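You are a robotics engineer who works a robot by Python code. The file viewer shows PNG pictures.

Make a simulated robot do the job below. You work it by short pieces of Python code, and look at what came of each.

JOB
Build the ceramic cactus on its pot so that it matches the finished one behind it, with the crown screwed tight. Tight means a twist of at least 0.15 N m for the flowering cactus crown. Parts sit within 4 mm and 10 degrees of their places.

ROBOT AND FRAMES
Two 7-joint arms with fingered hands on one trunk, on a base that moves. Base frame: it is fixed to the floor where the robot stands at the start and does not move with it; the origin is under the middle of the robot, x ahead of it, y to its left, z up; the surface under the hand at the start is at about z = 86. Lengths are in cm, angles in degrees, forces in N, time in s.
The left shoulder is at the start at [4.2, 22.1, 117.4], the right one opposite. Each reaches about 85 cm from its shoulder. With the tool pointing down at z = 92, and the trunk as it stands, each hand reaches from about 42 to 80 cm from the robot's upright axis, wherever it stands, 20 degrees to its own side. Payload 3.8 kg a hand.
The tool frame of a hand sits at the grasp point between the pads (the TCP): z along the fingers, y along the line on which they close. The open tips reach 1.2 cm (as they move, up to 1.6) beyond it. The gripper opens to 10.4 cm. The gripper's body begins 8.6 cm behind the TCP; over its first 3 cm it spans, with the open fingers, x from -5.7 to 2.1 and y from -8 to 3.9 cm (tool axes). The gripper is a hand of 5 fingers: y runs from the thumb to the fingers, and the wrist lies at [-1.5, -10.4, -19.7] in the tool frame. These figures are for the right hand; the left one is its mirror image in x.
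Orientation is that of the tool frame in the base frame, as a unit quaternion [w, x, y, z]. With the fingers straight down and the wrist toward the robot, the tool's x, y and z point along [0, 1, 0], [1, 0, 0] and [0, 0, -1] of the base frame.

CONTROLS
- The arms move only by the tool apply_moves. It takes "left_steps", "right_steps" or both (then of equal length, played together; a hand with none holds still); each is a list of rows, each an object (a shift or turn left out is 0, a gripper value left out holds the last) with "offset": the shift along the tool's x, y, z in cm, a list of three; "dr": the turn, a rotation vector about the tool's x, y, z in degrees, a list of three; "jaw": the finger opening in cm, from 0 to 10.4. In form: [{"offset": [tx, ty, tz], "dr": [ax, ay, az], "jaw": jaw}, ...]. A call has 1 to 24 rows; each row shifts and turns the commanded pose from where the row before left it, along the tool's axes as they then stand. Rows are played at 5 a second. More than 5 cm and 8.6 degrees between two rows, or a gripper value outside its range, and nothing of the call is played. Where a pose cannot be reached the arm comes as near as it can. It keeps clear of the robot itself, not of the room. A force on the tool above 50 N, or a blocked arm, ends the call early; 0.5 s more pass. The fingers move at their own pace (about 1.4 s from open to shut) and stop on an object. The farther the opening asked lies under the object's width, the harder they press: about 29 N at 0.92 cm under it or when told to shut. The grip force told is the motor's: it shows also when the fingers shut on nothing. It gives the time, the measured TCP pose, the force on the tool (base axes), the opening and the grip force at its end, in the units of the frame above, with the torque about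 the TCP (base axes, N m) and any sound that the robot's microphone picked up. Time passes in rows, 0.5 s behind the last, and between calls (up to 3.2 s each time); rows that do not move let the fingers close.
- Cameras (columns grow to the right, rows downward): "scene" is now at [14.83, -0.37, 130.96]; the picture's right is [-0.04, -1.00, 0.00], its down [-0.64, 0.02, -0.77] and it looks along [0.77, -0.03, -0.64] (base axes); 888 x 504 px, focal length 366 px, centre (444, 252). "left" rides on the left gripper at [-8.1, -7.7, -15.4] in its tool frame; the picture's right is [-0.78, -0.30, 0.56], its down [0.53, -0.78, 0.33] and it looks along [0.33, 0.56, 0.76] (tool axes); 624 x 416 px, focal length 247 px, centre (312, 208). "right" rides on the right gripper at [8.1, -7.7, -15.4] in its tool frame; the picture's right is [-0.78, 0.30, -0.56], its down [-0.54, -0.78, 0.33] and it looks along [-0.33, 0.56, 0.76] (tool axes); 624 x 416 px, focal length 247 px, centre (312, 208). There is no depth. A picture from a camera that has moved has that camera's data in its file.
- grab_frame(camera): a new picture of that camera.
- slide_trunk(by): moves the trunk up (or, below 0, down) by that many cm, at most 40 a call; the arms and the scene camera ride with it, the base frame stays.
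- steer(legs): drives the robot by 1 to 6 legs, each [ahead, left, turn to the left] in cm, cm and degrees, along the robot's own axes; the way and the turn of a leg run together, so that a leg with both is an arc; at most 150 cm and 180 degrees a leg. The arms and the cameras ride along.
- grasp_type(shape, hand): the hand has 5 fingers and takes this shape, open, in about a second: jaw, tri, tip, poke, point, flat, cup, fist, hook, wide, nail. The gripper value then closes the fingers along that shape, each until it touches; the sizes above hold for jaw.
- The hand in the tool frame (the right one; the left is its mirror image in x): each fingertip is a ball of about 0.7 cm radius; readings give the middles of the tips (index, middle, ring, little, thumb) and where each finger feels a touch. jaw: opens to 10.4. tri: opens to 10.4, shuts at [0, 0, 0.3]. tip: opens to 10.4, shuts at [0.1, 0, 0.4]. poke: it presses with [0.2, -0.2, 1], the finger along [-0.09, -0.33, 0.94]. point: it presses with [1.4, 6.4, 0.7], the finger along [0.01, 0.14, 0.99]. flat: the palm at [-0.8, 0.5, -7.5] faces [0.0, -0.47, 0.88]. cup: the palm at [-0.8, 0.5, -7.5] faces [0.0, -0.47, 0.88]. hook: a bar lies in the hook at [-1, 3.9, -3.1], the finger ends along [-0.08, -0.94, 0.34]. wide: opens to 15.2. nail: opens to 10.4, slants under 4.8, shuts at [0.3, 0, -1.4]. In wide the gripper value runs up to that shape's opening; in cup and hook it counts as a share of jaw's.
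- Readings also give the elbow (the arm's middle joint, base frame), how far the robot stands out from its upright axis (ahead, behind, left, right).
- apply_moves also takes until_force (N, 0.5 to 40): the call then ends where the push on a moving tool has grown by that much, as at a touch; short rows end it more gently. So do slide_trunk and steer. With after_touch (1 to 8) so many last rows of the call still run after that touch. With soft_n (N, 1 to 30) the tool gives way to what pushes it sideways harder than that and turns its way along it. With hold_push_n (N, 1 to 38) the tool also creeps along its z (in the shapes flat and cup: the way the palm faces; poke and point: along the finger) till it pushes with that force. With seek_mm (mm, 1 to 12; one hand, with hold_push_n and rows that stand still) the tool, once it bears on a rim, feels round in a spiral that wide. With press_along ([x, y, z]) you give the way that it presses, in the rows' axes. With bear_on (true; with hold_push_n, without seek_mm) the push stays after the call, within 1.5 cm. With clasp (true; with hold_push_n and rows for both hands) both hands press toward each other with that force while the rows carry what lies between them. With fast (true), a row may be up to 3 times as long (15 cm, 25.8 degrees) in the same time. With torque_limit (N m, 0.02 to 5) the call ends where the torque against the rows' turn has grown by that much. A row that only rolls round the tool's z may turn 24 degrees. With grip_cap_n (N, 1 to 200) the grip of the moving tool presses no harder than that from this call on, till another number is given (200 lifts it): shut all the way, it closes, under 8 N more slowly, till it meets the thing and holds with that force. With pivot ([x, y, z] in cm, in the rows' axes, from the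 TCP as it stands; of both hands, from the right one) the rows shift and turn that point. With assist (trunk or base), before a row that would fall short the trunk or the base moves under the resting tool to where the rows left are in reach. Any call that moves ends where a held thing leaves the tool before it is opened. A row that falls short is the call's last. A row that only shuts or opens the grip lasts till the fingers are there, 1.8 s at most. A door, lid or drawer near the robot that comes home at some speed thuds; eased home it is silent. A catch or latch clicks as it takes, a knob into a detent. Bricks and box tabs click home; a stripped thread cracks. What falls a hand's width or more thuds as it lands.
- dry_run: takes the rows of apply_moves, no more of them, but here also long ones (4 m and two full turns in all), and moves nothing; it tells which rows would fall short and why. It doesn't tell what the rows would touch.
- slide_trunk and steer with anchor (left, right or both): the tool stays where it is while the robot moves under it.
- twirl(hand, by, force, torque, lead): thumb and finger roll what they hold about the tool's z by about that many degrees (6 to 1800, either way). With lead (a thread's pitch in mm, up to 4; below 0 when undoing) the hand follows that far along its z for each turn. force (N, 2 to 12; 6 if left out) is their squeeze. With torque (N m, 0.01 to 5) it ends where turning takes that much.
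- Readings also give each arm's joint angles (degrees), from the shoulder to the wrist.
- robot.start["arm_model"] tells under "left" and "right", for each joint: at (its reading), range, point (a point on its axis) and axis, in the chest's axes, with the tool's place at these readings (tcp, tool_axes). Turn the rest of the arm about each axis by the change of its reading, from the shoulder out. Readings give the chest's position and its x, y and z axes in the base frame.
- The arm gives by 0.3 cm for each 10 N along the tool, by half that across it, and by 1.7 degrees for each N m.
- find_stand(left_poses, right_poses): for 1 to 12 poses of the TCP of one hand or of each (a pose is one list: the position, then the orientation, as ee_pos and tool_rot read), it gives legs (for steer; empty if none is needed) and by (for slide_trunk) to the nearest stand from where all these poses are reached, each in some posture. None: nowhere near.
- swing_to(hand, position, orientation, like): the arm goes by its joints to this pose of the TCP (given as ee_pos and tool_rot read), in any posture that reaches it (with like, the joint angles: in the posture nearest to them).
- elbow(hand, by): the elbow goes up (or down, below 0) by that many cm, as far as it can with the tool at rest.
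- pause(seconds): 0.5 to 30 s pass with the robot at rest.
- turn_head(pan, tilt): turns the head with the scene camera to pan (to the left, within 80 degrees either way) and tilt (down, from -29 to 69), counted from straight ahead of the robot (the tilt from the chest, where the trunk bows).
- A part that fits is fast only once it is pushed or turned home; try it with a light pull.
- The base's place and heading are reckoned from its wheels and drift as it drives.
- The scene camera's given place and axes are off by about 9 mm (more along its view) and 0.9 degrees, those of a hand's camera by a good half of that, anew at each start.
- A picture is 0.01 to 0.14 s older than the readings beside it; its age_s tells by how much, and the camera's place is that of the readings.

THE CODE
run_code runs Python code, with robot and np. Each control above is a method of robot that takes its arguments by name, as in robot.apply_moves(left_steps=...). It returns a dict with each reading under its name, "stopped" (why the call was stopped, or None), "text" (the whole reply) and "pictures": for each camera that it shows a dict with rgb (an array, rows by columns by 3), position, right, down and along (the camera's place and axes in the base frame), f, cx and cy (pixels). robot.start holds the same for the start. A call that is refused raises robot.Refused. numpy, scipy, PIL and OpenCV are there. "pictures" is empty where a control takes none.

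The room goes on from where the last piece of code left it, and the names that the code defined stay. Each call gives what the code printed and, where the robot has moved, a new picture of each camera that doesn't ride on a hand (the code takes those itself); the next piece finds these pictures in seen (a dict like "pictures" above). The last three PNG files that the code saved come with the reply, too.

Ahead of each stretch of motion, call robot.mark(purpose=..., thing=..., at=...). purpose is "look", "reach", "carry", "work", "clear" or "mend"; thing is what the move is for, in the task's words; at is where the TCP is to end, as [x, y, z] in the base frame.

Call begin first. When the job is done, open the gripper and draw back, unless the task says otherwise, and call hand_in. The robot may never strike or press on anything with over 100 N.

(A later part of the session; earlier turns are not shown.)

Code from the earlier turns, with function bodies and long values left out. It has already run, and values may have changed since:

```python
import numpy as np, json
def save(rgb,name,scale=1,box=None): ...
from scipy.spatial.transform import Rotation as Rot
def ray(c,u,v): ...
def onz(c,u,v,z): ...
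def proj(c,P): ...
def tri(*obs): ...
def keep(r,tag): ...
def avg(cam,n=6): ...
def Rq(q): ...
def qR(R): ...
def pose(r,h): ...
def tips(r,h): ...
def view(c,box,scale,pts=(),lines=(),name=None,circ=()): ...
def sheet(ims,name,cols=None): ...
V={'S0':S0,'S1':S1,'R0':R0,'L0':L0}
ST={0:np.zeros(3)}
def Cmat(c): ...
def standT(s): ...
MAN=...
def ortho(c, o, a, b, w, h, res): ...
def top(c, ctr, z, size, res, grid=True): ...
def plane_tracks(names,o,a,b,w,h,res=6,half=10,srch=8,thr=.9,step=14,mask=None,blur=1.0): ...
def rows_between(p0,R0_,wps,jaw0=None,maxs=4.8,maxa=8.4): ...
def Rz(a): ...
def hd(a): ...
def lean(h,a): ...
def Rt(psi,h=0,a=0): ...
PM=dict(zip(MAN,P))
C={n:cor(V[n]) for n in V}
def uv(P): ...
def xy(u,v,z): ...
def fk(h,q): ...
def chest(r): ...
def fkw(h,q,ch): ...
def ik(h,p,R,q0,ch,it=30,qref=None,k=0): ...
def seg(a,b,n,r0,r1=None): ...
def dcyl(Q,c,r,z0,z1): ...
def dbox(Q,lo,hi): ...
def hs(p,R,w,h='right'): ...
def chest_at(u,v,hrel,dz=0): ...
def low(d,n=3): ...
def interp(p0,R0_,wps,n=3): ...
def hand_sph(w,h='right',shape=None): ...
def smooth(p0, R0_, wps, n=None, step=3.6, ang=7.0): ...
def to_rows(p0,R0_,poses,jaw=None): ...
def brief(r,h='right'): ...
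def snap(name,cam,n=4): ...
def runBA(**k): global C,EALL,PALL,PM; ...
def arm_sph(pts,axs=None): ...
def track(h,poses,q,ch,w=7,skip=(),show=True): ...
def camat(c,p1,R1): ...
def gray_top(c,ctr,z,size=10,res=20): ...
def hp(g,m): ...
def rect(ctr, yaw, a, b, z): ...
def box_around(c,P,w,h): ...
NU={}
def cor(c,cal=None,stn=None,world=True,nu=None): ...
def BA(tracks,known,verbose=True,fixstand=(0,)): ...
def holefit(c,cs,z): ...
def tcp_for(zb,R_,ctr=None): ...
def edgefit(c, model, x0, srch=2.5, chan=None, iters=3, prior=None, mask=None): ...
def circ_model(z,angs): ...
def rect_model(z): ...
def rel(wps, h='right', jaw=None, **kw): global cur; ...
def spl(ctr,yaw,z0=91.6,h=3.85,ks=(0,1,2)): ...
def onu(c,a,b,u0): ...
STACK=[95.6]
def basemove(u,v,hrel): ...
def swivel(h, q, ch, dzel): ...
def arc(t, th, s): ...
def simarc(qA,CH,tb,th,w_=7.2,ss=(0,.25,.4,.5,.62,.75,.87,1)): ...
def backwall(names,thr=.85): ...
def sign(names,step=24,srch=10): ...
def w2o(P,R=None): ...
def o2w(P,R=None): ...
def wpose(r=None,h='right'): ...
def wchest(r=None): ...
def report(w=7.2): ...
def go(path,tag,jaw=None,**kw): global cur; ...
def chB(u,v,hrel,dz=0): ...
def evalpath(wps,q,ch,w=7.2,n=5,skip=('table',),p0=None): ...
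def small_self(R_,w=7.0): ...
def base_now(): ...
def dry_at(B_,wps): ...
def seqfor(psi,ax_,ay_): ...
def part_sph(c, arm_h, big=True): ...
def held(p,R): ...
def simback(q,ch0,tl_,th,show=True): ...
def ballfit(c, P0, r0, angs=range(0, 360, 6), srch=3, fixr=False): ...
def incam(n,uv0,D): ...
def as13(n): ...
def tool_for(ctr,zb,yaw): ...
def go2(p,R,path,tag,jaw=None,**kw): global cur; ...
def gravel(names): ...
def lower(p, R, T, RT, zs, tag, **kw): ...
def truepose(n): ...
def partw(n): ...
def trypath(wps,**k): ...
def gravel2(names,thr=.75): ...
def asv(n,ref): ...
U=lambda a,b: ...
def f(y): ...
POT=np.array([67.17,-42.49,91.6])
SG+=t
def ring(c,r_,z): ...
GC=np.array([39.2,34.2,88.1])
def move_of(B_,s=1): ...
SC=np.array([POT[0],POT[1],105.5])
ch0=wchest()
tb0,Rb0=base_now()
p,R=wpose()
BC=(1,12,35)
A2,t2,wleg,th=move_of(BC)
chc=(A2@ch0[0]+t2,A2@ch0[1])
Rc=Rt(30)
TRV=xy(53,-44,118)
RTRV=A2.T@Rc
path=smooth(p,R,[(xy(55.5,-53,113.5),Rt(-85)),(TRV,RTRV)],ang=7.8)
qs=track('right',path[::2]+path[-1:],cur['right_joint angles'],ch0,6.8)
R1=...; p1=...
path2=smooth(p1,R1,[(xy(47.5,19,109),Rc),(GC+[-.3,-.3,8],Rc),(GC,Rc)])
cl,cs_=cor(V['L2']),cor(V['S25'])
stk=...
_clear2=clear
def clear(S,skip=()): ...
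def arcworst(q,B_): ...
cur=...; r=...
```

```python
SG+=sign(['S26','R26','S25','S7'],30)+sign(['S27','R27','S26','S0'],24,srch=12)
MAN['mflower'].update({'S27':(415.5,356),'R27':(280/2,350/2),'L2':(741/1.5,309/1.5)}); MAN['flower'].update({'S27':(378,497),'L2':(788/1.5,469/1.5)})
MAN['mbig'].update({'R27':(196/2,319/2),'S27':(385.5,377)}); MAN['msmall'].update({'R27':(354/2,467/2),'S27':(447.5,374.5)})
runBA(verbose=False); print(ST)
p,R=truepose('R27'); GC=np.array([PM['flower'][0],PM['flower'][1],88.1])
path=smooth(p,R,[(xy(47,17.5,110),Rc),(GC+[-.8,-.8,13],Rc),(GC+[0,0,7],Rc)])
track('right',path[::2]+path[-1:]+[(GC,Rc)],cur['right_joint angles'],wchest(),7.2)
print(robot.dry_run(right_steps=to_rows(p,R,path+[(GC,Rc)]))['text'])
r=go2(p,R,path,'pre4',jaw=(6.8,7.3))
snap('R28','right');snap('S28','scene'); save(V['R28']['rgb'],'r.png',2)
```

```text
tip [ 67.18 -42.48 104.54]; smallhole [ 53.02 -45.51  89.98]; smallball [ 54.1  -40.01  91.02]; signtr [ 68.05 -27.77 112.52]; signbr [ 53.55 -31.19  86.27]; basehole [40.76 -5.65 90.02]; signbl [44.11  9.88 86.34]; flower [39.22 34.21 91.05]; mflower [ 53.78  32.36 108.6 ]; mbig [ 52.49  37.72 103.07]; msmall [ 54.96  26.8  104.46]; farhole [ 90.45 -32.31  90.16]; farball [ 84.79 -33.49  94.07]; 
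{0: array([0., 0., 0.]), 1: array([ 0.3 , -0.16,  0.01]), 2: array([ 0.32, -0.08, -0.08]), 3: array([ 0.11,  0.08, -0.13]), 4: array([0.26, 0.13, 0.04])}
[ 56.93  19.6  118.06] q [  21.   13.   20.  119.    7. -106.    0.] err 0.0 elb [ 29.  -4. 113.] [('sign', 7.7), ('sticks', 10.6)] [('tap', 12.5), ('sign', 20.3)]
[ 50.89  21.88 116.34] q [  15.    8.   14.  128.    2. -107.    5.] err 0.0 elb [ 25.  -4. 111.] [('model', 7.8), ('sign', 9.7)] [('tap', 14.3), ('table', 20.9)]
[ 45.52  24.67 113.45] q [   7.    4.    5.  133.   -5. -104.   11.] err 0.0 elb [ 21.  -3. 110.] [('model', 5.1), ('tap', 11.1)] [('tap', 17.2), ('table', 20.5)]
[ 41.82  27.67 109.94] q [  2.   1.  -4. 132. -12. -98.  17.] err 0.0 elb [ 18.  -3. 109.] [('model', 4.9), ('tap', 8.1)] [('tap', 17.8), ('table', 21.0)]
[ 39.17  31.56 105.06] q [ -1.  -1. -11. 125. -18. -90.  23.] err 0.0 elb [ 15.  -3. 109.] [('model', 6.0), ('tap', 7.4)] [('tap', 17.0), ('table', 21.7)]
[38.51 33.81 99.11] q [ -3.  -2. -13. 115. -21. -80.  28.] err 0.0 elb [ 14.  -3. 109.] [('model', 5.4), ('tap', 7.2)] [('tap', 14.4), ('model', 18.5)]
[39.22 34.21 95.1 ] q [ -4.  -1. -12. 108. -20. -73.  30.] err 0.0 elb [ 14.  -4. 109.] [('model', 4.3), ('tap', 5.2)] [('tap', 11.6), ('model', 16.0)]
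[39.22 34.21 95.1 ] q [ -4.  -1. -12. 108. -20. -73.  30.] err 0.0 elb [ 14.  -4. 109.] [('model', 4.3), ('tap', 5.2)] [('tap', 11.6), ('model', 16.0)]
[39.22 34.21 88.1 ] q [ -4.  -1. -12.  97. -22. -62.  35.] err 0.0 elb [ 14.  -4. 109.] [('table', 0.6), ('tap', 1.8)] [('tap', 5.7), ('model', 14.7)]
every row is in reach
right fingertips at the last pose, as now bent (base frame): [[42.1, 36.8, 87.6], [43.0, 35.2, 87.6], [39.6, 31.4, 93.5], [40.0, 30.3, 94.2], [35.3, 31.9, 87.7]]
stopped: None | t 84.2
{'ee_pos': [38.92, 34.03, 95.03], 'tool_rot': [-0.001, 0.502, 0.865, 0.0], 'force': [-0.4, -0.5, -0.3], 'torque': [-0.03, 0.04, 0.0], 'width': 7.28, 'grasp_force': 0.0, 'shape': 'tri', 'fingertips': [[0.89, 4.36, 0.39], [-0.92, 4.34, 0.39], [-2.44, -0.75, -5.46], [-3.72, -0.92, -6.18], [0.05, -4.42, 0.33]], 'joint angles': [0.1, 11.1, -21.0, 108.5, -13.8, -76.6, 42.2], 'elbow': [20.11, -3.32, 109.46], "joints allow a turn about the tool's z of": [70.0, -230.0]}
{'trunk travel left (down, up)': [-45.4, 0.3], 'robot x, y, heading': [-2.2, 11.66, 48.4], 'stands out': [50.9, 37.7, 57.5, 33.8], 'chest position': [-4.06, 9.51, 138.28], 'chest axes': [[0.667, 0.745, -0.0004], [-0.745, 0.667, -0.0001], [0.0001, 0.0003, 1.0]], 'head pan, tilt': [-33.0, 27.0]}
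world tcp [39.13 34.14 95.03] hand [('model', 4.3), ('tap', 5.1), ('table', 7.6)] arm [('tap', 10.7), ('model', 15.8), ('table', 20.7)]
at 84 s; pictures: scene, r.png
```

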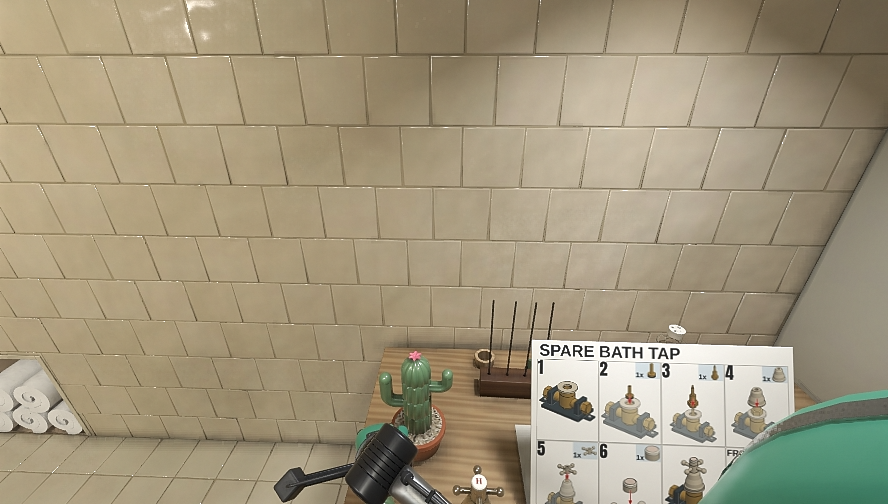

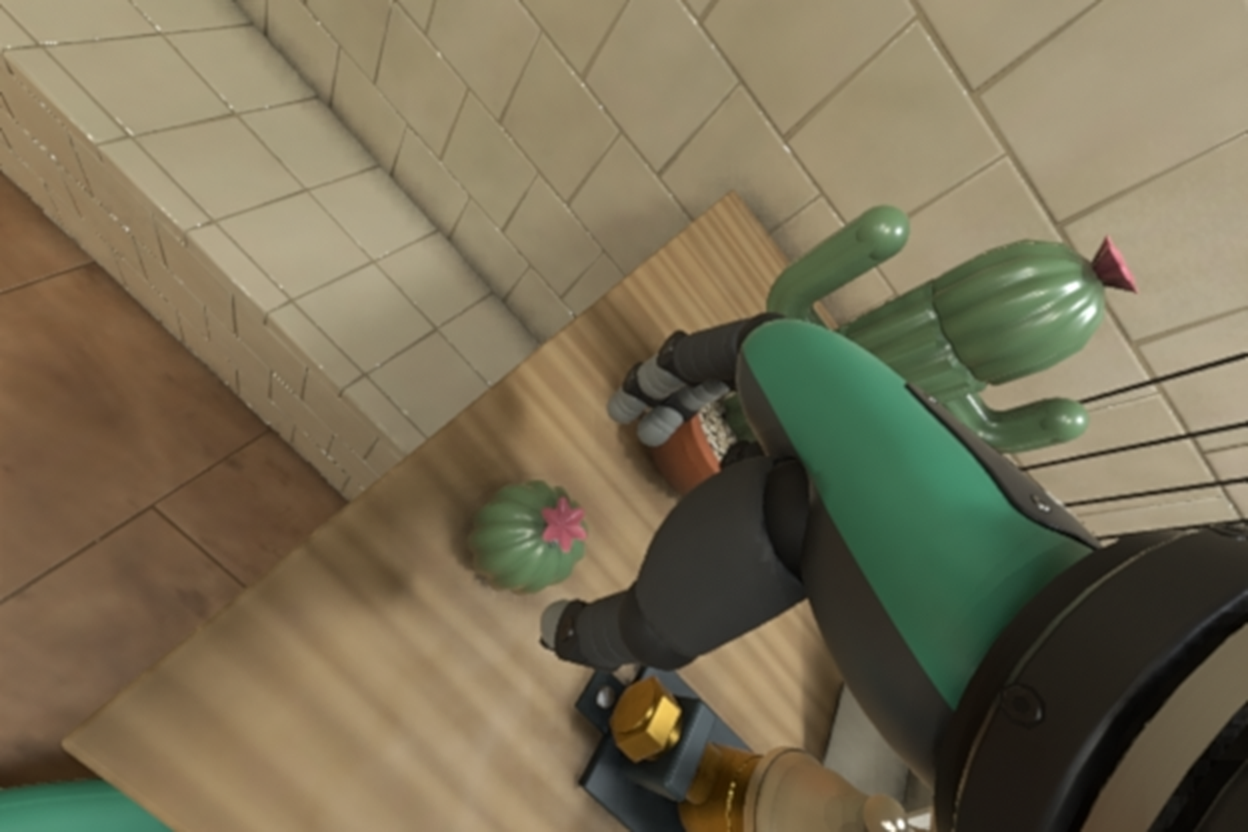

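```python
MAN['flower']['R28']=(565/2,524/2)
MAN['mbig']['R28']=tuple(ballfit(cor(V['R28']),PM['mbig'],1.15,srch=3)[0]); MAN['msmall']['R28']=tuple(ballfit(cor(V['R28']),PM['msmall'],1.0,srch=3)[0])
runBA(verbose=False); print(NU['R28'],ST[4])
CRc=np.array([PM['flower'][0],PM['flower'][1],86.25])
prof=[(0,2.6),(1,2.6),(2,2.6),(2.7,2.45),(3.4,2.0),(4,1.35),(4.4,.5)]
c=C['R28']; b=box_around(c,CRc+[0,0,2.3],80,80)
sheet([view(c,b,10,lines=[ring(CRc,r_,CRc[2]+z) for z,r_ in prof]),view(c,b,10)],'a.png')
sheet([top(c,CRc,86.3,8,80),top(c,CRc,91.05,4,160),top(C['L2'],CRc,88.2,8,80)],'b.png')
MB=np.array([53.78,32.33,103.2]); sheet([view(c,(440,100,580,230),7,lines=[ring(MB,r_,MB[2]+z) for z,r_ in prof])],'c.png')
```

```text
tip [ 67.18 -42.48 104.55]; smallhole [ 53.01 -45.51  89.99]; smallball [ 54.09 -40.    91.04]; signtr [ 68.04 -27.76 112.53]; signbr [ 53.55 -31.19  86.28]; basehole [40.76 -5.65 90.02]; signbl [44.1   9.87 86.35]; flower [39.17 34.11 91.17]; mflower [ 53.77  32.35 108.6 ]; mbig [ 52.49  37.73 103.04]; msmall [ 54.97  26.81 104.43]; farhole [ 90.44 -32.31  90.16]; farball [ 84.78 -33.49  94.08]; 
[ 0.06  0.01  0.02 -0.01 -0.03 -0.01] [0.24 0.17 0.02]
at 84 s; pictures: a.png, b.png, c.png
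```

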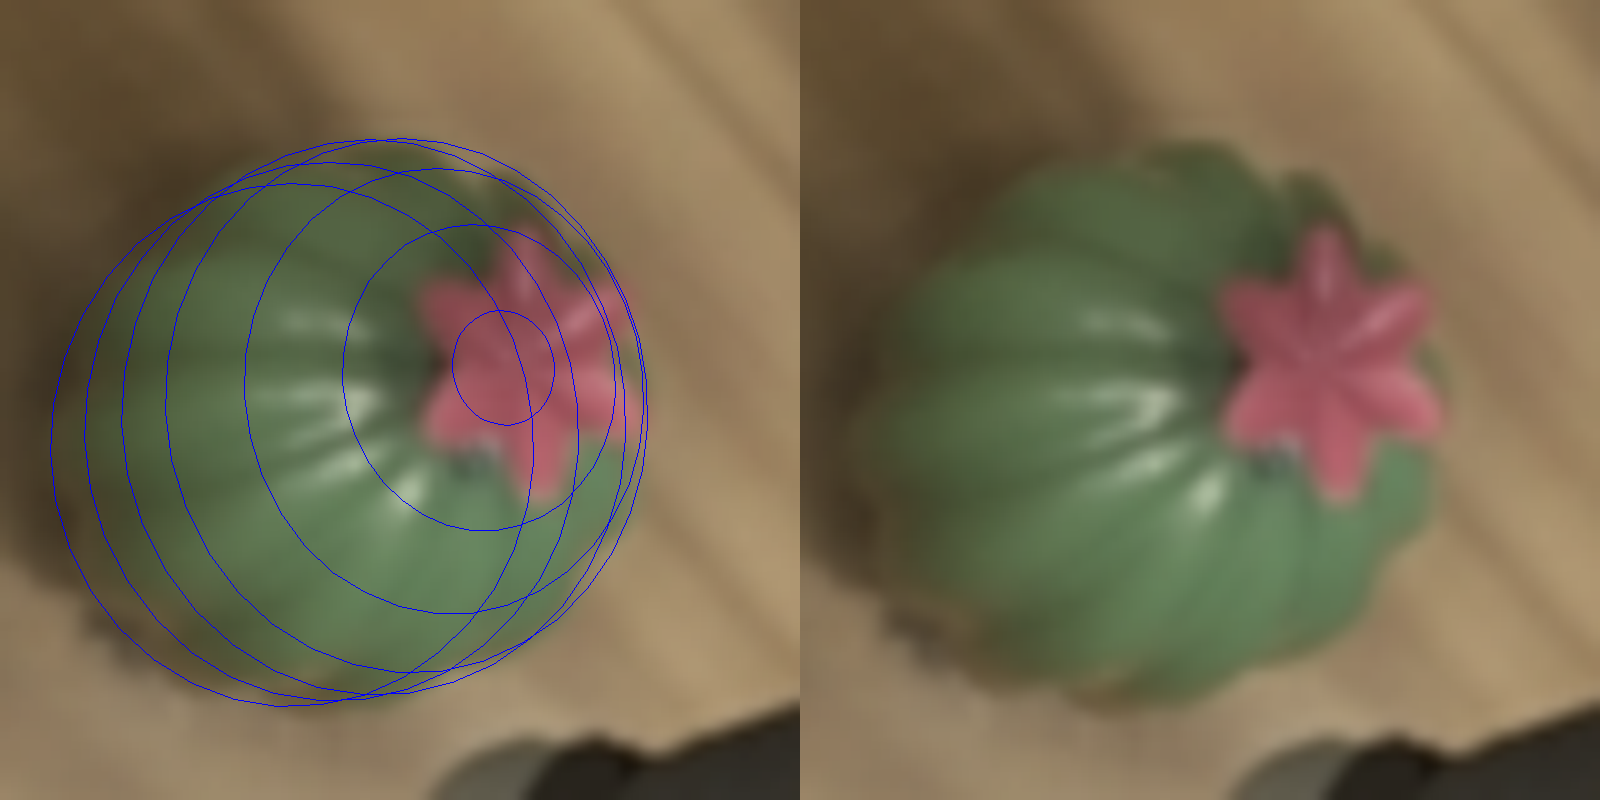

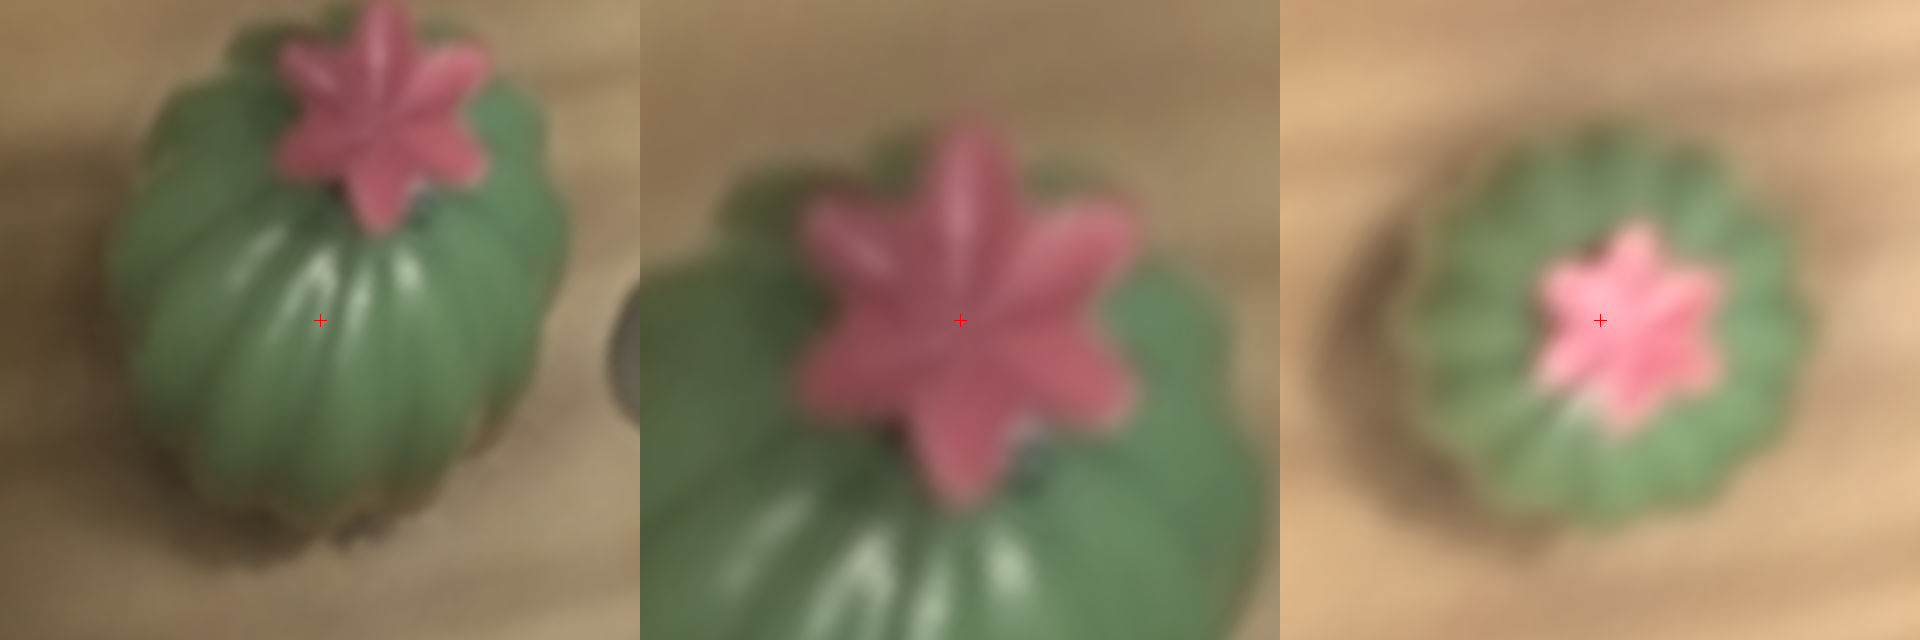

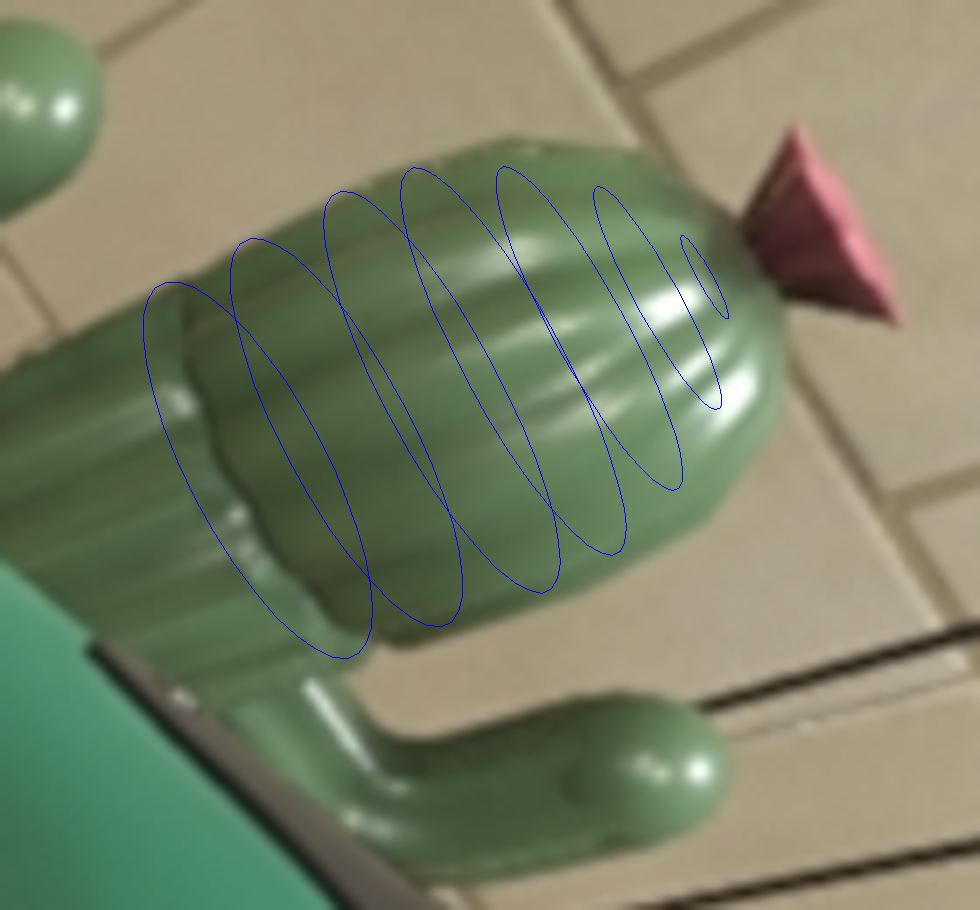

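```python
p,R=truepose('R28'); CRc=np.array([39.16,34.09,86.05]); GC=CRc+[0,0,2.0]+0.15*hd(30)+0.03*hd(120)
r=go2(p,R,[(GC+[0,0,z],Rc) for z in (5.8,3.8,1.8,.6,0)],'down4',until_force=6)
snap('R29','right'); p,R=truepose('R29'); print(p,GC,np.degrees(Rot.from_matrix(R@Rc.T).as_rotvec()))
if r['stopped'] is None and np.linalg.norm(p-GC)<.4:
    r=keep(robot.apply_moves(right_steps=[{'jaw':0}],grip_cap_n=20),'grip4'); cur=r; brief(r)
    snap('R30','right')
    sheet([view(V[n],(230,180,390,340),5) for n in ('R29','R30')],'a.png')
```

```text
stopped: None | t 87.3
{'ee_pos': [38.96, 33.97, 88.09], 'tool_rot': [-0.002, 0.502, 0.865, 0.001], 'force': [-0.8, -0.6, 0.0], 'torque': [0.02, 0.01, -0.01], 'width': 7.28, 'grasp_force': 0.1, 'shape': 'tri', 'fingertips': [[0.89, 4.36, 0.39], [-0.92, 4.34, 0.39], [-2.44, -0.75, -5.46], [-3.72, -0.92, -6.18], [0.05, -4.42, 0.33]], 'joint angles': [-0.2, 12.3, -23.6, 97.4, -15.5, -65.8, 48.3], 'elbow': [20.47, -3.42, 109.56], "joints allow a turn about the tool's z of": [70.0, -210.0]}
{'trunk travel left (down, up)': [-45.4, 0.3], 'robot x, y, heading': [-2.2, 11.66, 48.4], 'stands out': [50.9, 37.7, 57.5, 33.8], 'chest position': [-4.07, 9.5, 138.3], 'chest axes': [[0.667, 0.745, -0.0003], [-0.745, 0.667, -0.0001], [0.0001, 0.0003, 1.0]], 'head pan, tilt': [-33.0, 27.0]}
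world tcp [39.17 34.13 88.09] hand [('table', 0.6), ('tap', 1.7), ('model', 3.1)] arm [('tap', 6.2), ('model', 14.3), ('table', 16.4)]
[39.17 34.3  88.15] [39.27 34.19 88.05] [ 0.17  0.1  -0.25]
stopped: None | t 89.2
{'ee_pos': [38.96, 33.99, 88.12], 'tool_rot': [-0.002, 0.502, 0.865, 0.001], 'force': [0.0, 0.4, 0.3], 'mean force': [-0.01, 0.03, -0.04], 'torque': [0.02, 0.05, 0.03], 'width': 4.39, 'grasp_force': 20.3, 'shape': 'tri', 'fingertips': [[0.75, 2.85, 0.39], [-0.98, 3.0, 0.37], [-2.52, -0.73, -6.03], [-3.59, -0.75, -6.56], [-0.02, -3.24, 0.29]], 'touch': [[0.71, 2.35, 0.38], [-0.77, 2.55, 0.4], None, None, [0.05, -2.81, 0.44]], 'joint angles': [-0.1, 12.2, -23.6, 97.4, -15.4, -65.9, 48.3], 'elbow': [20.47, -3.42, 109.56], "joints allow a turn about the tool's z of": [70.0, -210.0]}
{'trunk travel left (down, up)': [-45.4, 0.3], 'robot x, y, heading': [-2.2, 11.66, 48.4], 'stands out': [50.5, 37.7, 57.5, 33.8], 'chest position': [-4.06, 9.5, 138.3], 'chest axes': [[0.667, 0.745, -0.0003], [-0.745, 0.667, -0.0001], [0.0001, 0.0003, 1.0]], 'head pan, tilt': [-33.0, 27.0]}
at 89 s; pictures: scene, a.png
```

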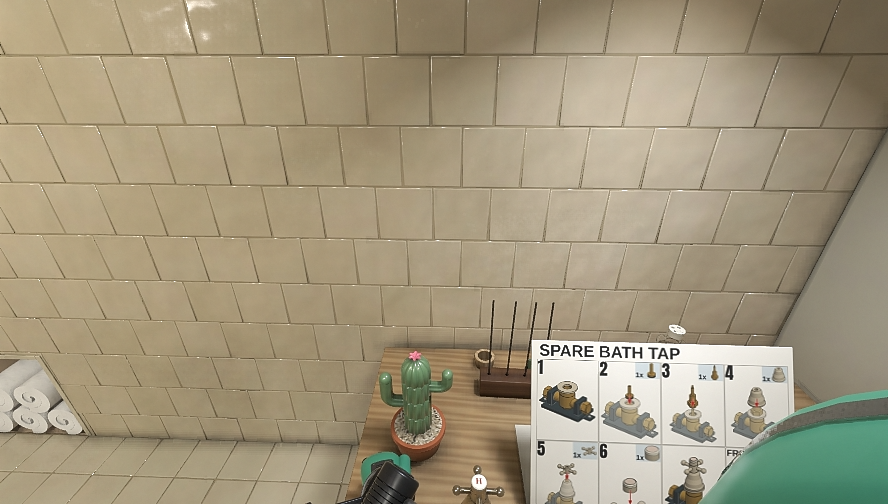

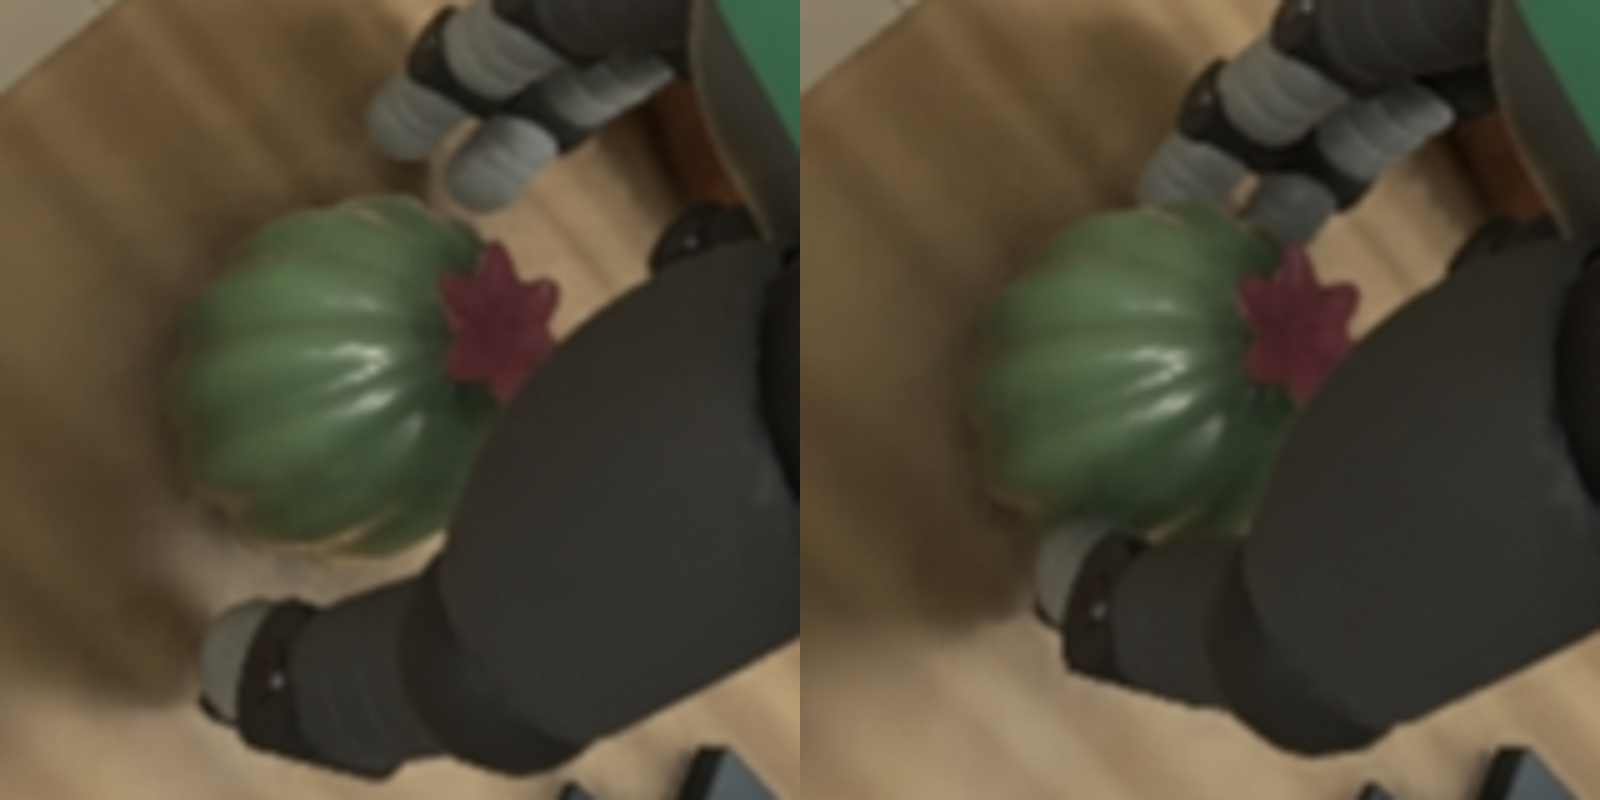

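```python
pg4,Rg4=truepose('R30')
PS=np.array([np.r_[CRc+1.6*hd(a)+[0,0,z],1.05] for a in range(0,360,45) for z in (1.05,2.5)]); PSt=np.c_[(PS[:,:3]-pg4)@Rg4,PS[:,3]]
ch0=wchest(); tb0,Rb0=base_now(); h0=np.degrees(np.arctan2(Rb0[1,0],Rb0[0,0]))
BS=(6,4,8); A2,t2,wleg,th=move_of(BS); chs=(A2@ch0[0]+t2,A2@ch0[1])
TRV=xy(55,4,118); RTRV=Rt(35)
path=smooth(pg4,Rg4,[(pg4+[-.3,0,7],Rg4),(xy(46,20,107.5),Rg4),(TRV,RTRV)])
qs=track('right',path[::2]+path[-1:],cur['right_joint angles'],ch0,5); print([low(clear(held(*a)),1)[0] for a in path])
print(len(path),robot.dry_run(right_steps=to_rows(pg4,Rg4,path))['text'].split('right fingertips')[0])
for s_ in np.linspace(.01,1,6):
    A3,t3,_,_=move_of(BS,s_); p1,R1,pts,axs=fkw('right',qs[-1],(A3@ch0[0]+t3,A3@ch0[1])); print(uv(p1),low(clear(held(p1,R1)),2),low(clear(arm_sph(pts,axs)),2))
path2=smooth(p1,R1,[(xy(54.5,-45,116.5),Rt(18)),(xy(55.5,-53,111),Rt(25)),(SC+[0,0,2],Rt(25))]); track('right',path2,qs[-1],chs,5); print([low(clear(held(*a)),1)[0] for a in path2]); print(wleg,th)
```

```text
[39.06 34.32 89.54] q [ -0.  12. -24. 100. -15. -68.  48.] err 0.0 elb [ 19.  -8. 110.] [('table', 2.1), ('tap', 2.5)] [('tap', 7.4), ('model', 14.6)]
[38.88 34.31 95.5 ] q [  1.  13. -23. 109. -13. -78.  44.] err 0.0 elb [ 20.  -8. 110.] [('model', 4.6), ('tap', 5.8)] [('tap', 11.1), ('model', 16.3)]
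[ 39.36  32.63 102.24] q [  2.  14. -20. 120. -10. -89.  40.] err 0.0 elb [ 21.  -8. 110.] [('model', 5.6), ('tap', 7.8)] [('tap', 14.5), ('model', 19.7)]
[ 40.41  29.63 107.81] q [  3.  16. -14. 129.  -5. -97.  35.] err 0.0 elb [ 22.  -9. 110.] [('model', 6.2), ('tap', 7.5)] [('tap', 16.8), ('table', 20.8)]
[ 42.75  26.2  112.  ] q [   5.   19.   -6.  134.    4. -103.   29.] err 0.0 elb [ 24. -10. 111.] [('model', 6.4), ('tap', 9.8)] [('tap', 18.3), ('table', 20.6)]
[ 46.8   21.9  115.48] q [   6.   23.    7.  135.   15. -106.   22.] err 0.0 elb [ 26. -12. 112.] [('model', 8.2), ('sign', 11.1)] [('tap', 18.2), ('table', 20.6)]
[ 51.54  17.36 117.67] q [   7.   27.   19.  131.   25. -106.   13.] err 0.0 elb [ 27. -14. 113.] [('sign', 7.2), ('model', 12.0)] [('tap', 18.3), ('table', 21.2)]
[ 52.69  16.27 118.  ] q [   7.   27.   22.  130.   27. -106.   11.] err 0.0 elb [ 28. -14. 113.] [('sign', 6.2), ('model', 13.1)] [('tap', 18.4), ('table', 21.4)]
[('table', 1.1), ('table', 3.8), ('tap', 4.4), ('tap', 6.2), ('tap', 6.8), ('tap', 5.9), ('tap', 6.2), ('tap', 7.2), ('model', 7.6), ('model', 7.8), ('model', 8.9), ('sign', 8.8), ('sign', 6.5), ('sign', 5.5)]
14 every row is in reach

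[ 55.03   3.67 118.  ] [('sign', 5.3), ('model', 13.1)] [('tap', 18.5), ('table', 21.4)]
[ 55.34  -2.78 118.  ] [('sign', 4.3), ('sticks', 15.9)] [('table', 21.6), ('tap', 21.7)]
[ 55.04  -9.24 118.  ] [('sign', 4.5), ('sticks', 16.6)] [('table', 21.9), ('sign', 24.2)]
[ 54.13 -15.65 118.  ] [('sign', 5.1), ('sticks', 19.0)] [('table', 22.3), ('sign', 25.2)]
[ 52.61 -21.93 118.  ] [('sign', 6.2), ('sticks', 23.4)] [('table', 23.0), ('sign', 26.6)]
[ 50.51 -28.05 118.  ] [('sign', 8.0), ('bigarm', 23.0)] [('rail', 23.9), ('table', 23.9)]
[ 56.26 -17.29 117.99] q [   7.   28.   24.  128.   29. -105.    8.] err 0.0 elb [ 18. -32. 114.] [('sign', 6.9), ('bigarm', 22.6)] [('rail', 23.5), ('table', 24.0)]
[ 57.66 -19.88 117.91] q [   8.   30.   27.  123.   32. -103.    3.] err 0.0 elb [ 18. -33. 114.] [('sign', 6.3), ('bigarm', 20.3)] [('rail', 22.9), ('table', 24.3)]
[ 59.28 -23.02 117.7 ] q [   8.   32.   31.  117.   36. -100.   -3.] err 0.0 elb [ 18. -34. 115.] [('sign', 5.5), ('bigarm', 17.8)] [('rail', 22.0), ('table', 24.8)]
[ 60.77 -26.06 117.38] q [  9.  34.  34. 111.  39. -98.  -9.] err 0.0 elb [ 19. -35. 116.] [('sign', 4.8), ('bigarm', 15.5)] [('rail', 21.3), ('rwall', 23.1)]
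[ 62.13 -29.01 116.96] q [ 11.  36.  35. 104.  42. -96. -15.] err 0.0 elb [ 19. -36. 117.] [('sign', 4.0), ('bigarm', 13.5)] [('rwall', 19.6), ('rail', 20.5)]
[ 63.34 -31.87 116.44] q [ 12.  39.  37.  97.  44. -95. -21.] err 0.0 elb [ 19. -36. 118.] [('sign', 3.7), ('bigarm', 12.0)] [('rwall', 16.2), ('rail', 19.9)]
[ 64.4  -34.64 115.01] q [ 13.  41.  37.  90.  46. -92. -28.] err 0.0 elb [ 20. -37. 119.] [('sign', 4.5), ('bigarm', 10.1)] [('rwall', 12.9), ('rail', 19.4)]
[ 65.34 -37.28 112.74] q [ 14.  43.  38.  81.  49. -89. -35.] err 0.0 elb [ 20. -38. 119.] [('sign', 6.4), ('bigarm', 7.6)] [('rwall', 9.8), ('rail', 17.8)]
[ 66.22 -39.76 110.44] q [ 16.  45.  37.  72.  50. -85. -43.] err 0.0 elb [ 21. -38. 120.] [('spindle', 5.5), ('bigarm', 5.8)] [('rwall', 7.0), ('rail', 16.0)]
[ 66.86 -41.61 108.52] q [ 18.  46.  36.  64.  51. -82. -47.] err 0.0 elb [ 21. -39. 121.] [('spindle', 3.5), ('stack', 4.2)] [('rwall', 5.2), ('rail', 14.6)]
[ 67.17 -42.49 107.5 ] q [ 19.  47.  35.  60.  51. -81. -50.] err 0.0 elb [ 22. -39. 121.] [('spindle', 2.8), ('stack', 3.2)] [('rwall', 4.4), ('rail', 14.0)]
[('sign', 7.6), ('sign', 6.9), ('sign', 6.1), ('sign', 5.3), ('sign', 4.5), ('sign', 4.3), ('sign', 5.2), ('bigarm', 6.4), ('spindle', 3.7), ('spindle', 1.7), ('spindle', 0.8)]
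[ 1.98 -9.43] -27.422116344018065
at 89 s; pictures: scene
```

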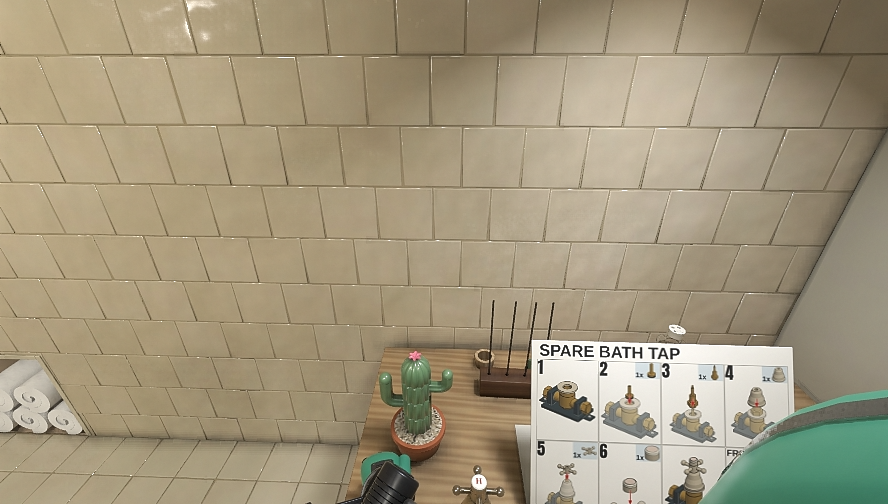

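```python
robot.mark(purpose='carry',thing='flowering cactus crown',at=[67.0,-42.6,106.5])
r=go2(pg4,Rg4,path,'lift4'); snap('R31','right')
def arcworst2(q,B_):
    m=(99,)
    for s_ in np.linspace(.01,1,11):
        A3,t3,_,_=move_of(B_,s_); p1,R1,pts,axs=fkw('right',q,(A3@ch0[0]+t3,A3@ch0[1])); m=min(m,low(clear(held(p1,R1)),1)[0][::-1],low(clear(arm_sph(pts,axs)),1)[0][::-1])
    return m
m=arcworst2(cur['right_joint angles'],BS); print(m)
if r['stopped'] is None and m[0]>3 and r['right_width']>3.5:
    r=keep(robot.steer(legs=[[float(wleg[0]),float(wleg[1]),float(th)]]),'steer5'); cur=r; brief(r)
    STAND=5; ST[5]=ST[4].copy()
    snap('S32','scene');snap('R32','right')
    SG+=sign(['S32','R32','S26','R26'],24,srch=12)+backwall(['S32','R32','S26'])
    runBA(verbose=False); print(ST[5])
    c=C['S32']
    sheet([view(V[n],(230,180,390,340),5) for n in ('R30','R32')],'a.png')
    sheet([view(c,box_around(c,POT+[0,0,6],100,110),8,lines=[ring(POT,2.6,103.55),ring(POT,.27,104.55)])],'b.png')
```

```text
stopped: None | t 92.6
{'ee_pos': [52.69, 16.22, 118.11], 'tool_rot': [0.002, 0.461, 0.887, -0.005], 'force': [0.0, 0.1, -1.6], 'torque': [0.04, 0.02, -0.01], 'width': 4.22, 'grasp_force': 19.8, 'shape': 'tri', 'fingertips': [[0.93, 2.83, 0.44], [-1.02, 2.88, 0.42], [-2.54, -0.49, -6.48], [-3.78, -0.59, -7.04], [-0.02, -3.24, 0.29]], 'touch': [[0.77, 2.42, 0.43], [-0.81, 2.45, 0.42], None, None, [0.1, -2.85, 0.34]], 'joint angles': [8.3, 27.0, 21.2, 129.1, 26.0, -106.2, 10.1], 'elbow': [29.83, -7.05, 113.79], "joints allow a turn about the tool's z of": [30.0, -210.0]}
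{'trunk travel left (down, up)': [-45.4, 0.3], 'robot x, y, heading': [-2.2, 11.66, 48.4], 'stands out': [50.5, 37.7, 57.5, 44.4], 'chest position': [-4.32, 9.5, 138.32], 'chest axes': [[0.667, 0.745, -0.0004], [-0.745, 0.667, 0.0], [0.0003, 0.0004, 1.0]], 'head pan, tilt': [-33.0, 27.0]}
world tcp [ 52.91  16.39 118.11] hand [('sign', 6.5), ('model', 12.7), ('sticks', 14.5)] arm [('tap', 18.0), ('table', 21.4), ('sign', 22.9)]
(4.1, 'sign')
stopped: None | t 94.5
{'ee_pos': [55.24, -16.04, 117.95], 'tool_rot': [0.002, 0.658, 0.753, -0.004], 'force': [-0.6, 0.5, -1.7], 'torque': [0.0, -0.01, 0.0], 'width': 4.2, 'grasp_force': 20.3, 'shape': 'tri', 'fingertips': [[0.79, 2.81, 0.4], [-0.81, 2.8, 0.41], [-2.52, -0.4, -6.48], [-3.78, -0.59, -7.04], [0.11, -3.12, 0.32]], 'touch': [[0.73, 2.34, 0.5], [-0.88, 2.42, 0.46], None, None, [0.01, -2.81, 0.41]], 'joint angles': [8.2, 26.9, 21.2, 129.2, 25.9, -106.1, 10.1], 'elbow': [24.58, -26.39, 113.49]}
{'trunk travel left (down, up)': [-45.4, 0.3], 'robot x, y, heading': [4.44, 5.12, 20.5], 'stands out': [50.4, 39.2, 57.7, 44.1], 'chest position': [1.6, 4.24, 138.34], 'chest axes': [[0.935, 0.3547, 0.0003], [-0.3547, 0.935, -0.0016], [-0.0009, 0.0014, 1.0]], 'head pan, tilt': [-33.0, 27.0]}
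tip [ 67.18 -42.48 104.55]; smallhole [ 53.01 -45.51  89.99]; smallball [ 54.1  -40.    91.03]; signtr [ 68.05 -27.76 112.53]; signbr [ 53.55 -31.19  86.28]; basehole [40.76 -5.65 90.02]; signbl [44.1   9.87 86.35]; flower [39.17 34.11 91.17]; mflower [ 53.77  32.36 108.6 ]; mbig [ 52.5   37.73 103.04]; msmall [ 54.98  26.81 104.42]; farhole [ 90.44 -32.31  90.16]; farball [ 84.78 -33.49  94.07]; 
[ 0.23  0.11 -0.05]
at 95 s; pictures: scene, a.png, b.png
```

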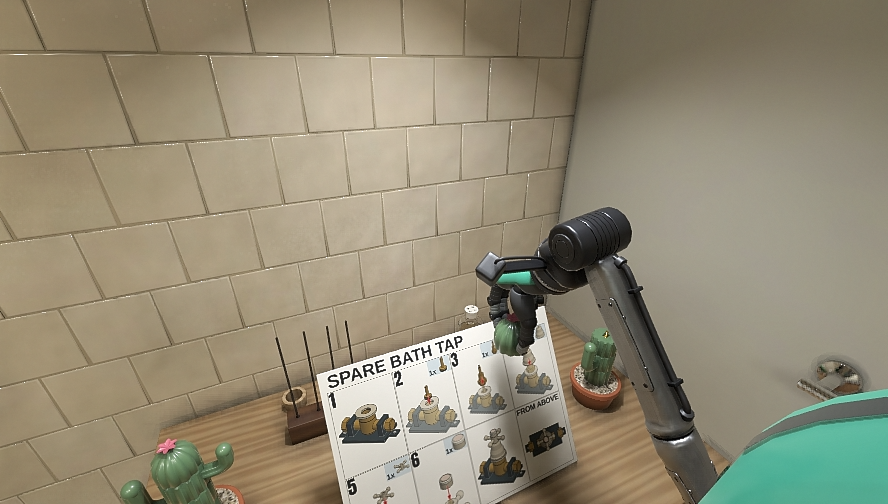

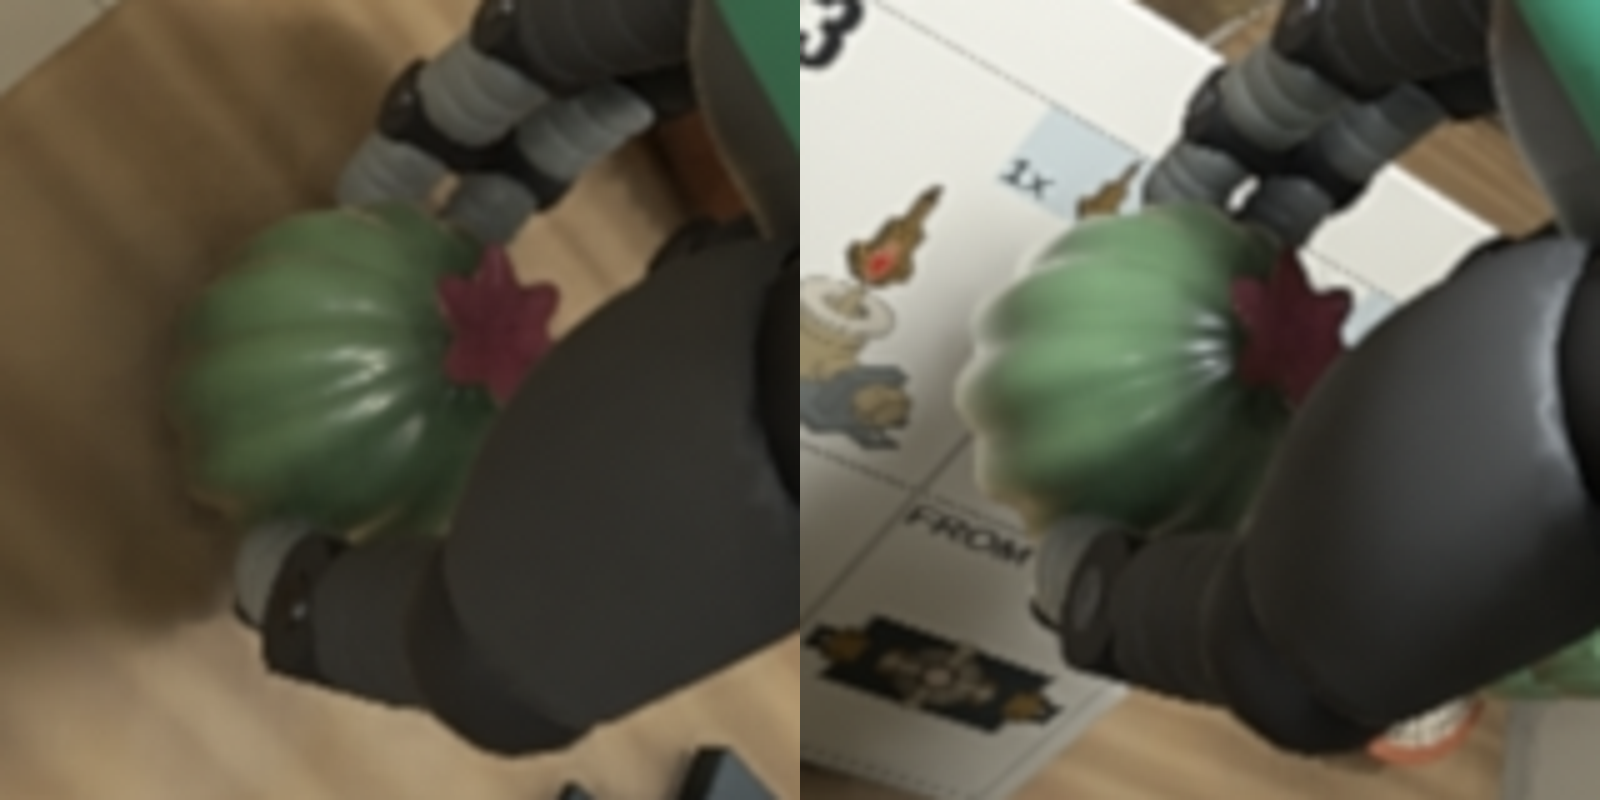

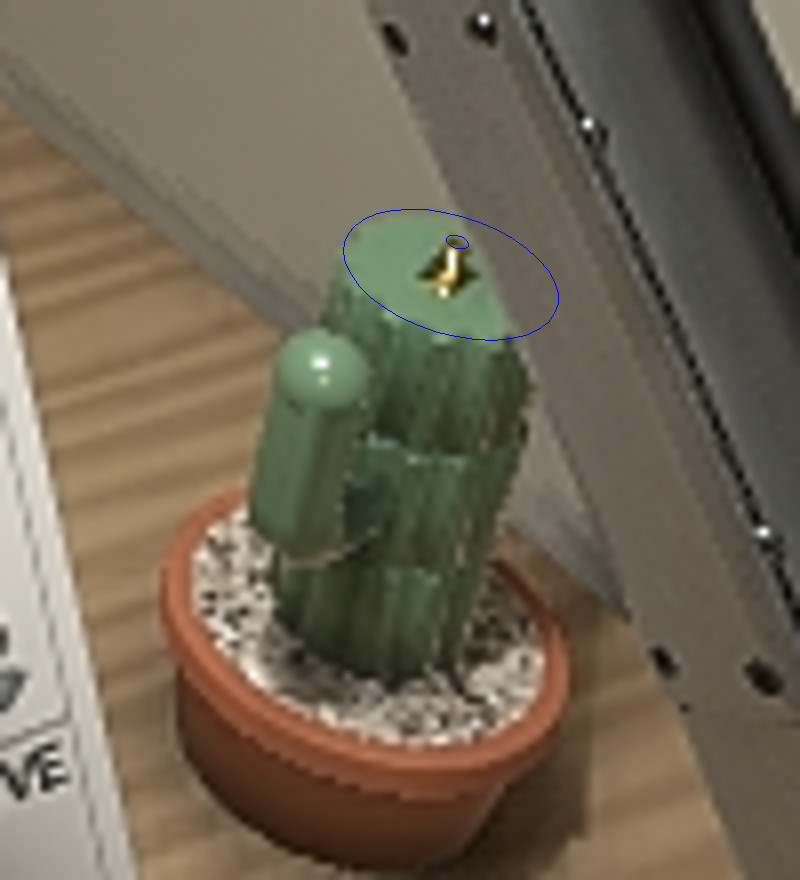

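```python
STACK[0]=103.55
for n in ('R29','R30','R31'): C[n]=cor(V[n])
p30,R30=truepose('R30'); print('from table',R30.T@(CRc-p30))
fl30=onz(C['R30'],230+500/5,180+322/5,91.17); print('flower ray',R30.T@(fl30-p30))
tt=np.mean([V[n]['r']['right_fingertips'] for n in ('R31','R32')],0); tc=np.mean([[V[n]['r']['right_touch'][k] for k in (0,1,4)] for n in ('R31','R32')],0); print(tt[[0,1,4]],tc)
PH=(np.array([0.03,-0.13,2.05]),np.diag([1.,-1,-1]))
def crown_tool(zb,psi_,ctr=None):
    ctr=POT if ctr is None else ctr; R=Rt(psi_); return np.array([ctr[0],ctr[1],zb])-R@PH[0],R
POT=np.array([67.18,-42.49,91.7])
p,R=truepose('R32'); T,RT=crown_tool(105.3,25)
path=smooth(p,R,[(xy(53.5,-45,116.5),Rt(18)),(xy(55.5,-53.5,111.5),Rt(25)),(T,RT)])
print([low(clear(held(*a)),1)[0] for a in path])
r=go2(p,R,path,'over4')
snap('R33','right');snap('S33','scene')
t=gravel2(['R33','R15','R16','R9']); print(len(t)); SG+=t+sign(['R33','R15','S33','S32'],24)
runBA(verbose=False); print(ST[5],NU['R33'])
p,R=truepose('R33'); pb=p+R@PH[0]; print('bottom',pb,np.degrees(Rot.from_matrix(R@RT.T).as_rotvec()))
prof=[(0,2.5),(1,2.62),(2,2.6),(3.1,2.25),(3.8,1.55)]
Ls=[ring(pb,r_,pb[2]+z) for z,r_ in prof]+[ring(pb,1.15,pb[2]+5.25),ring(POT,2.6,103.5),ring(POT,4.58,91.62)]
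c=C['S33']
sheet([view(C['R33'],(170,200,370,360),6,lines=Ls),view(c,box_around(c,POT+[0,0,10],80,120),8,lines=Ls)],'a.png')
```

```text
from table [-0.2  -0.13  2.13]
flower ray [ 0.04 -0.05 -2.99]
[[ 0.86  2.82  0.42]
 [-0.92  2.84  0.41]
 [ 0.04 -3.18  0.3 ]] [[ 0.75  2.38  0.46]
 [-0.84  2.44  0.44]
 [ 0.06 -2.83  0.38]]
[('sign', 7.8), ('sign', 7.5), ('sign', 6.9), ('sign', 6.3), ('sign', 5.7), ('sign', 5.1), ('sign', 5.4), ('sign', 6.3), ('spindle', 6.1), ('spindle', 3.7), ('spindle', 1.7), ('spindle', 0.7)]
stopped: None | t 97.4
{'ee_pos': [67.31, -42.77, 107.26], 'tool_rot': [0.0, 0.536, 0.844, 0.001], 'force': [-0.5, -0.9, -1.1], 'torque': [-0.02, -0.04, 0.0], 'width': 4.15, 'grasp_force': 19.6, 'shape': 'tri', 'fingertips': [[0.73, 2.73, 0.46], [-0.81, 2.8, 0.41], [-2.52, -0.4, -6.48], [-3.78, -0.59, -7.04], [-0.04, -3.23, 0.37]], 'touch': [[0.78, 2.32, 0.46], [-0.82, 2.35, 0.42], None, None, [-0.01, -2.78, 0.4]], 'joint angles': [21.0, 47.0, 34.5, 58.0, 50.6, -80.1, -50.6], 'elbow': [29.91, -32.9, 121.74], "joints allow a turn about the tool's z of": [140.0, -20.0]}
{'trunk travel left (down, up)': [-45.4, 0.3], 'robot x, y, heading': [4.45, 5.12, 20.5], 'stands out': [50.5, 39.2, 57.4, 74.6], 'chest position': [1.74, 4.1, 138.28], 'chest axes': [[0.9346, 0.3556, -0.0004], [-0.3556, 0.9346, 0.0003], [0.0005, -0.0001, 1.0]], 'head pan, tilt': [-33.0, 27.0]}
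world tcp [ 67.53 -42.67 107.26] hand [('stack', 2.9), ('spindle', 3.3), ('smallarm', 4.8)] arm [('rwall', 4.2), ('rail', 14.0), ('smallarm', 19.5)]
18
tip [ 67.19 -42.48 104.55]; smallhole [ 53.02 -45.51  89.98]; smallball [ 54.1  -40.01  91.03]; signtr [ 68.05 -27.76 112.53]; signbr [ 53.55 -31.19  86.28]; basehole [40.77 -5.65 90.02]; signbl [44.11  9.87 86.34]; flower [39.17 34.12 91.16]; mflower [ 53.78  32.36 108.6 ]; mbig [ 52.5   37.74 103.04]; msmall [ 54.98  26.81 104.42]; farhole [ 90.44 -32.31  90.16]; farball [ 84.79 -33.49  94.07]; 
[ 0.26  0.14 -0.03] [ 0.03 -0.03  0.05 -0.02 -0.    0.03]
bottom [ 67.33 -42.58 105.22] [ 0.26 -0.22  0.05]
at 97 s; pictures: scene
```

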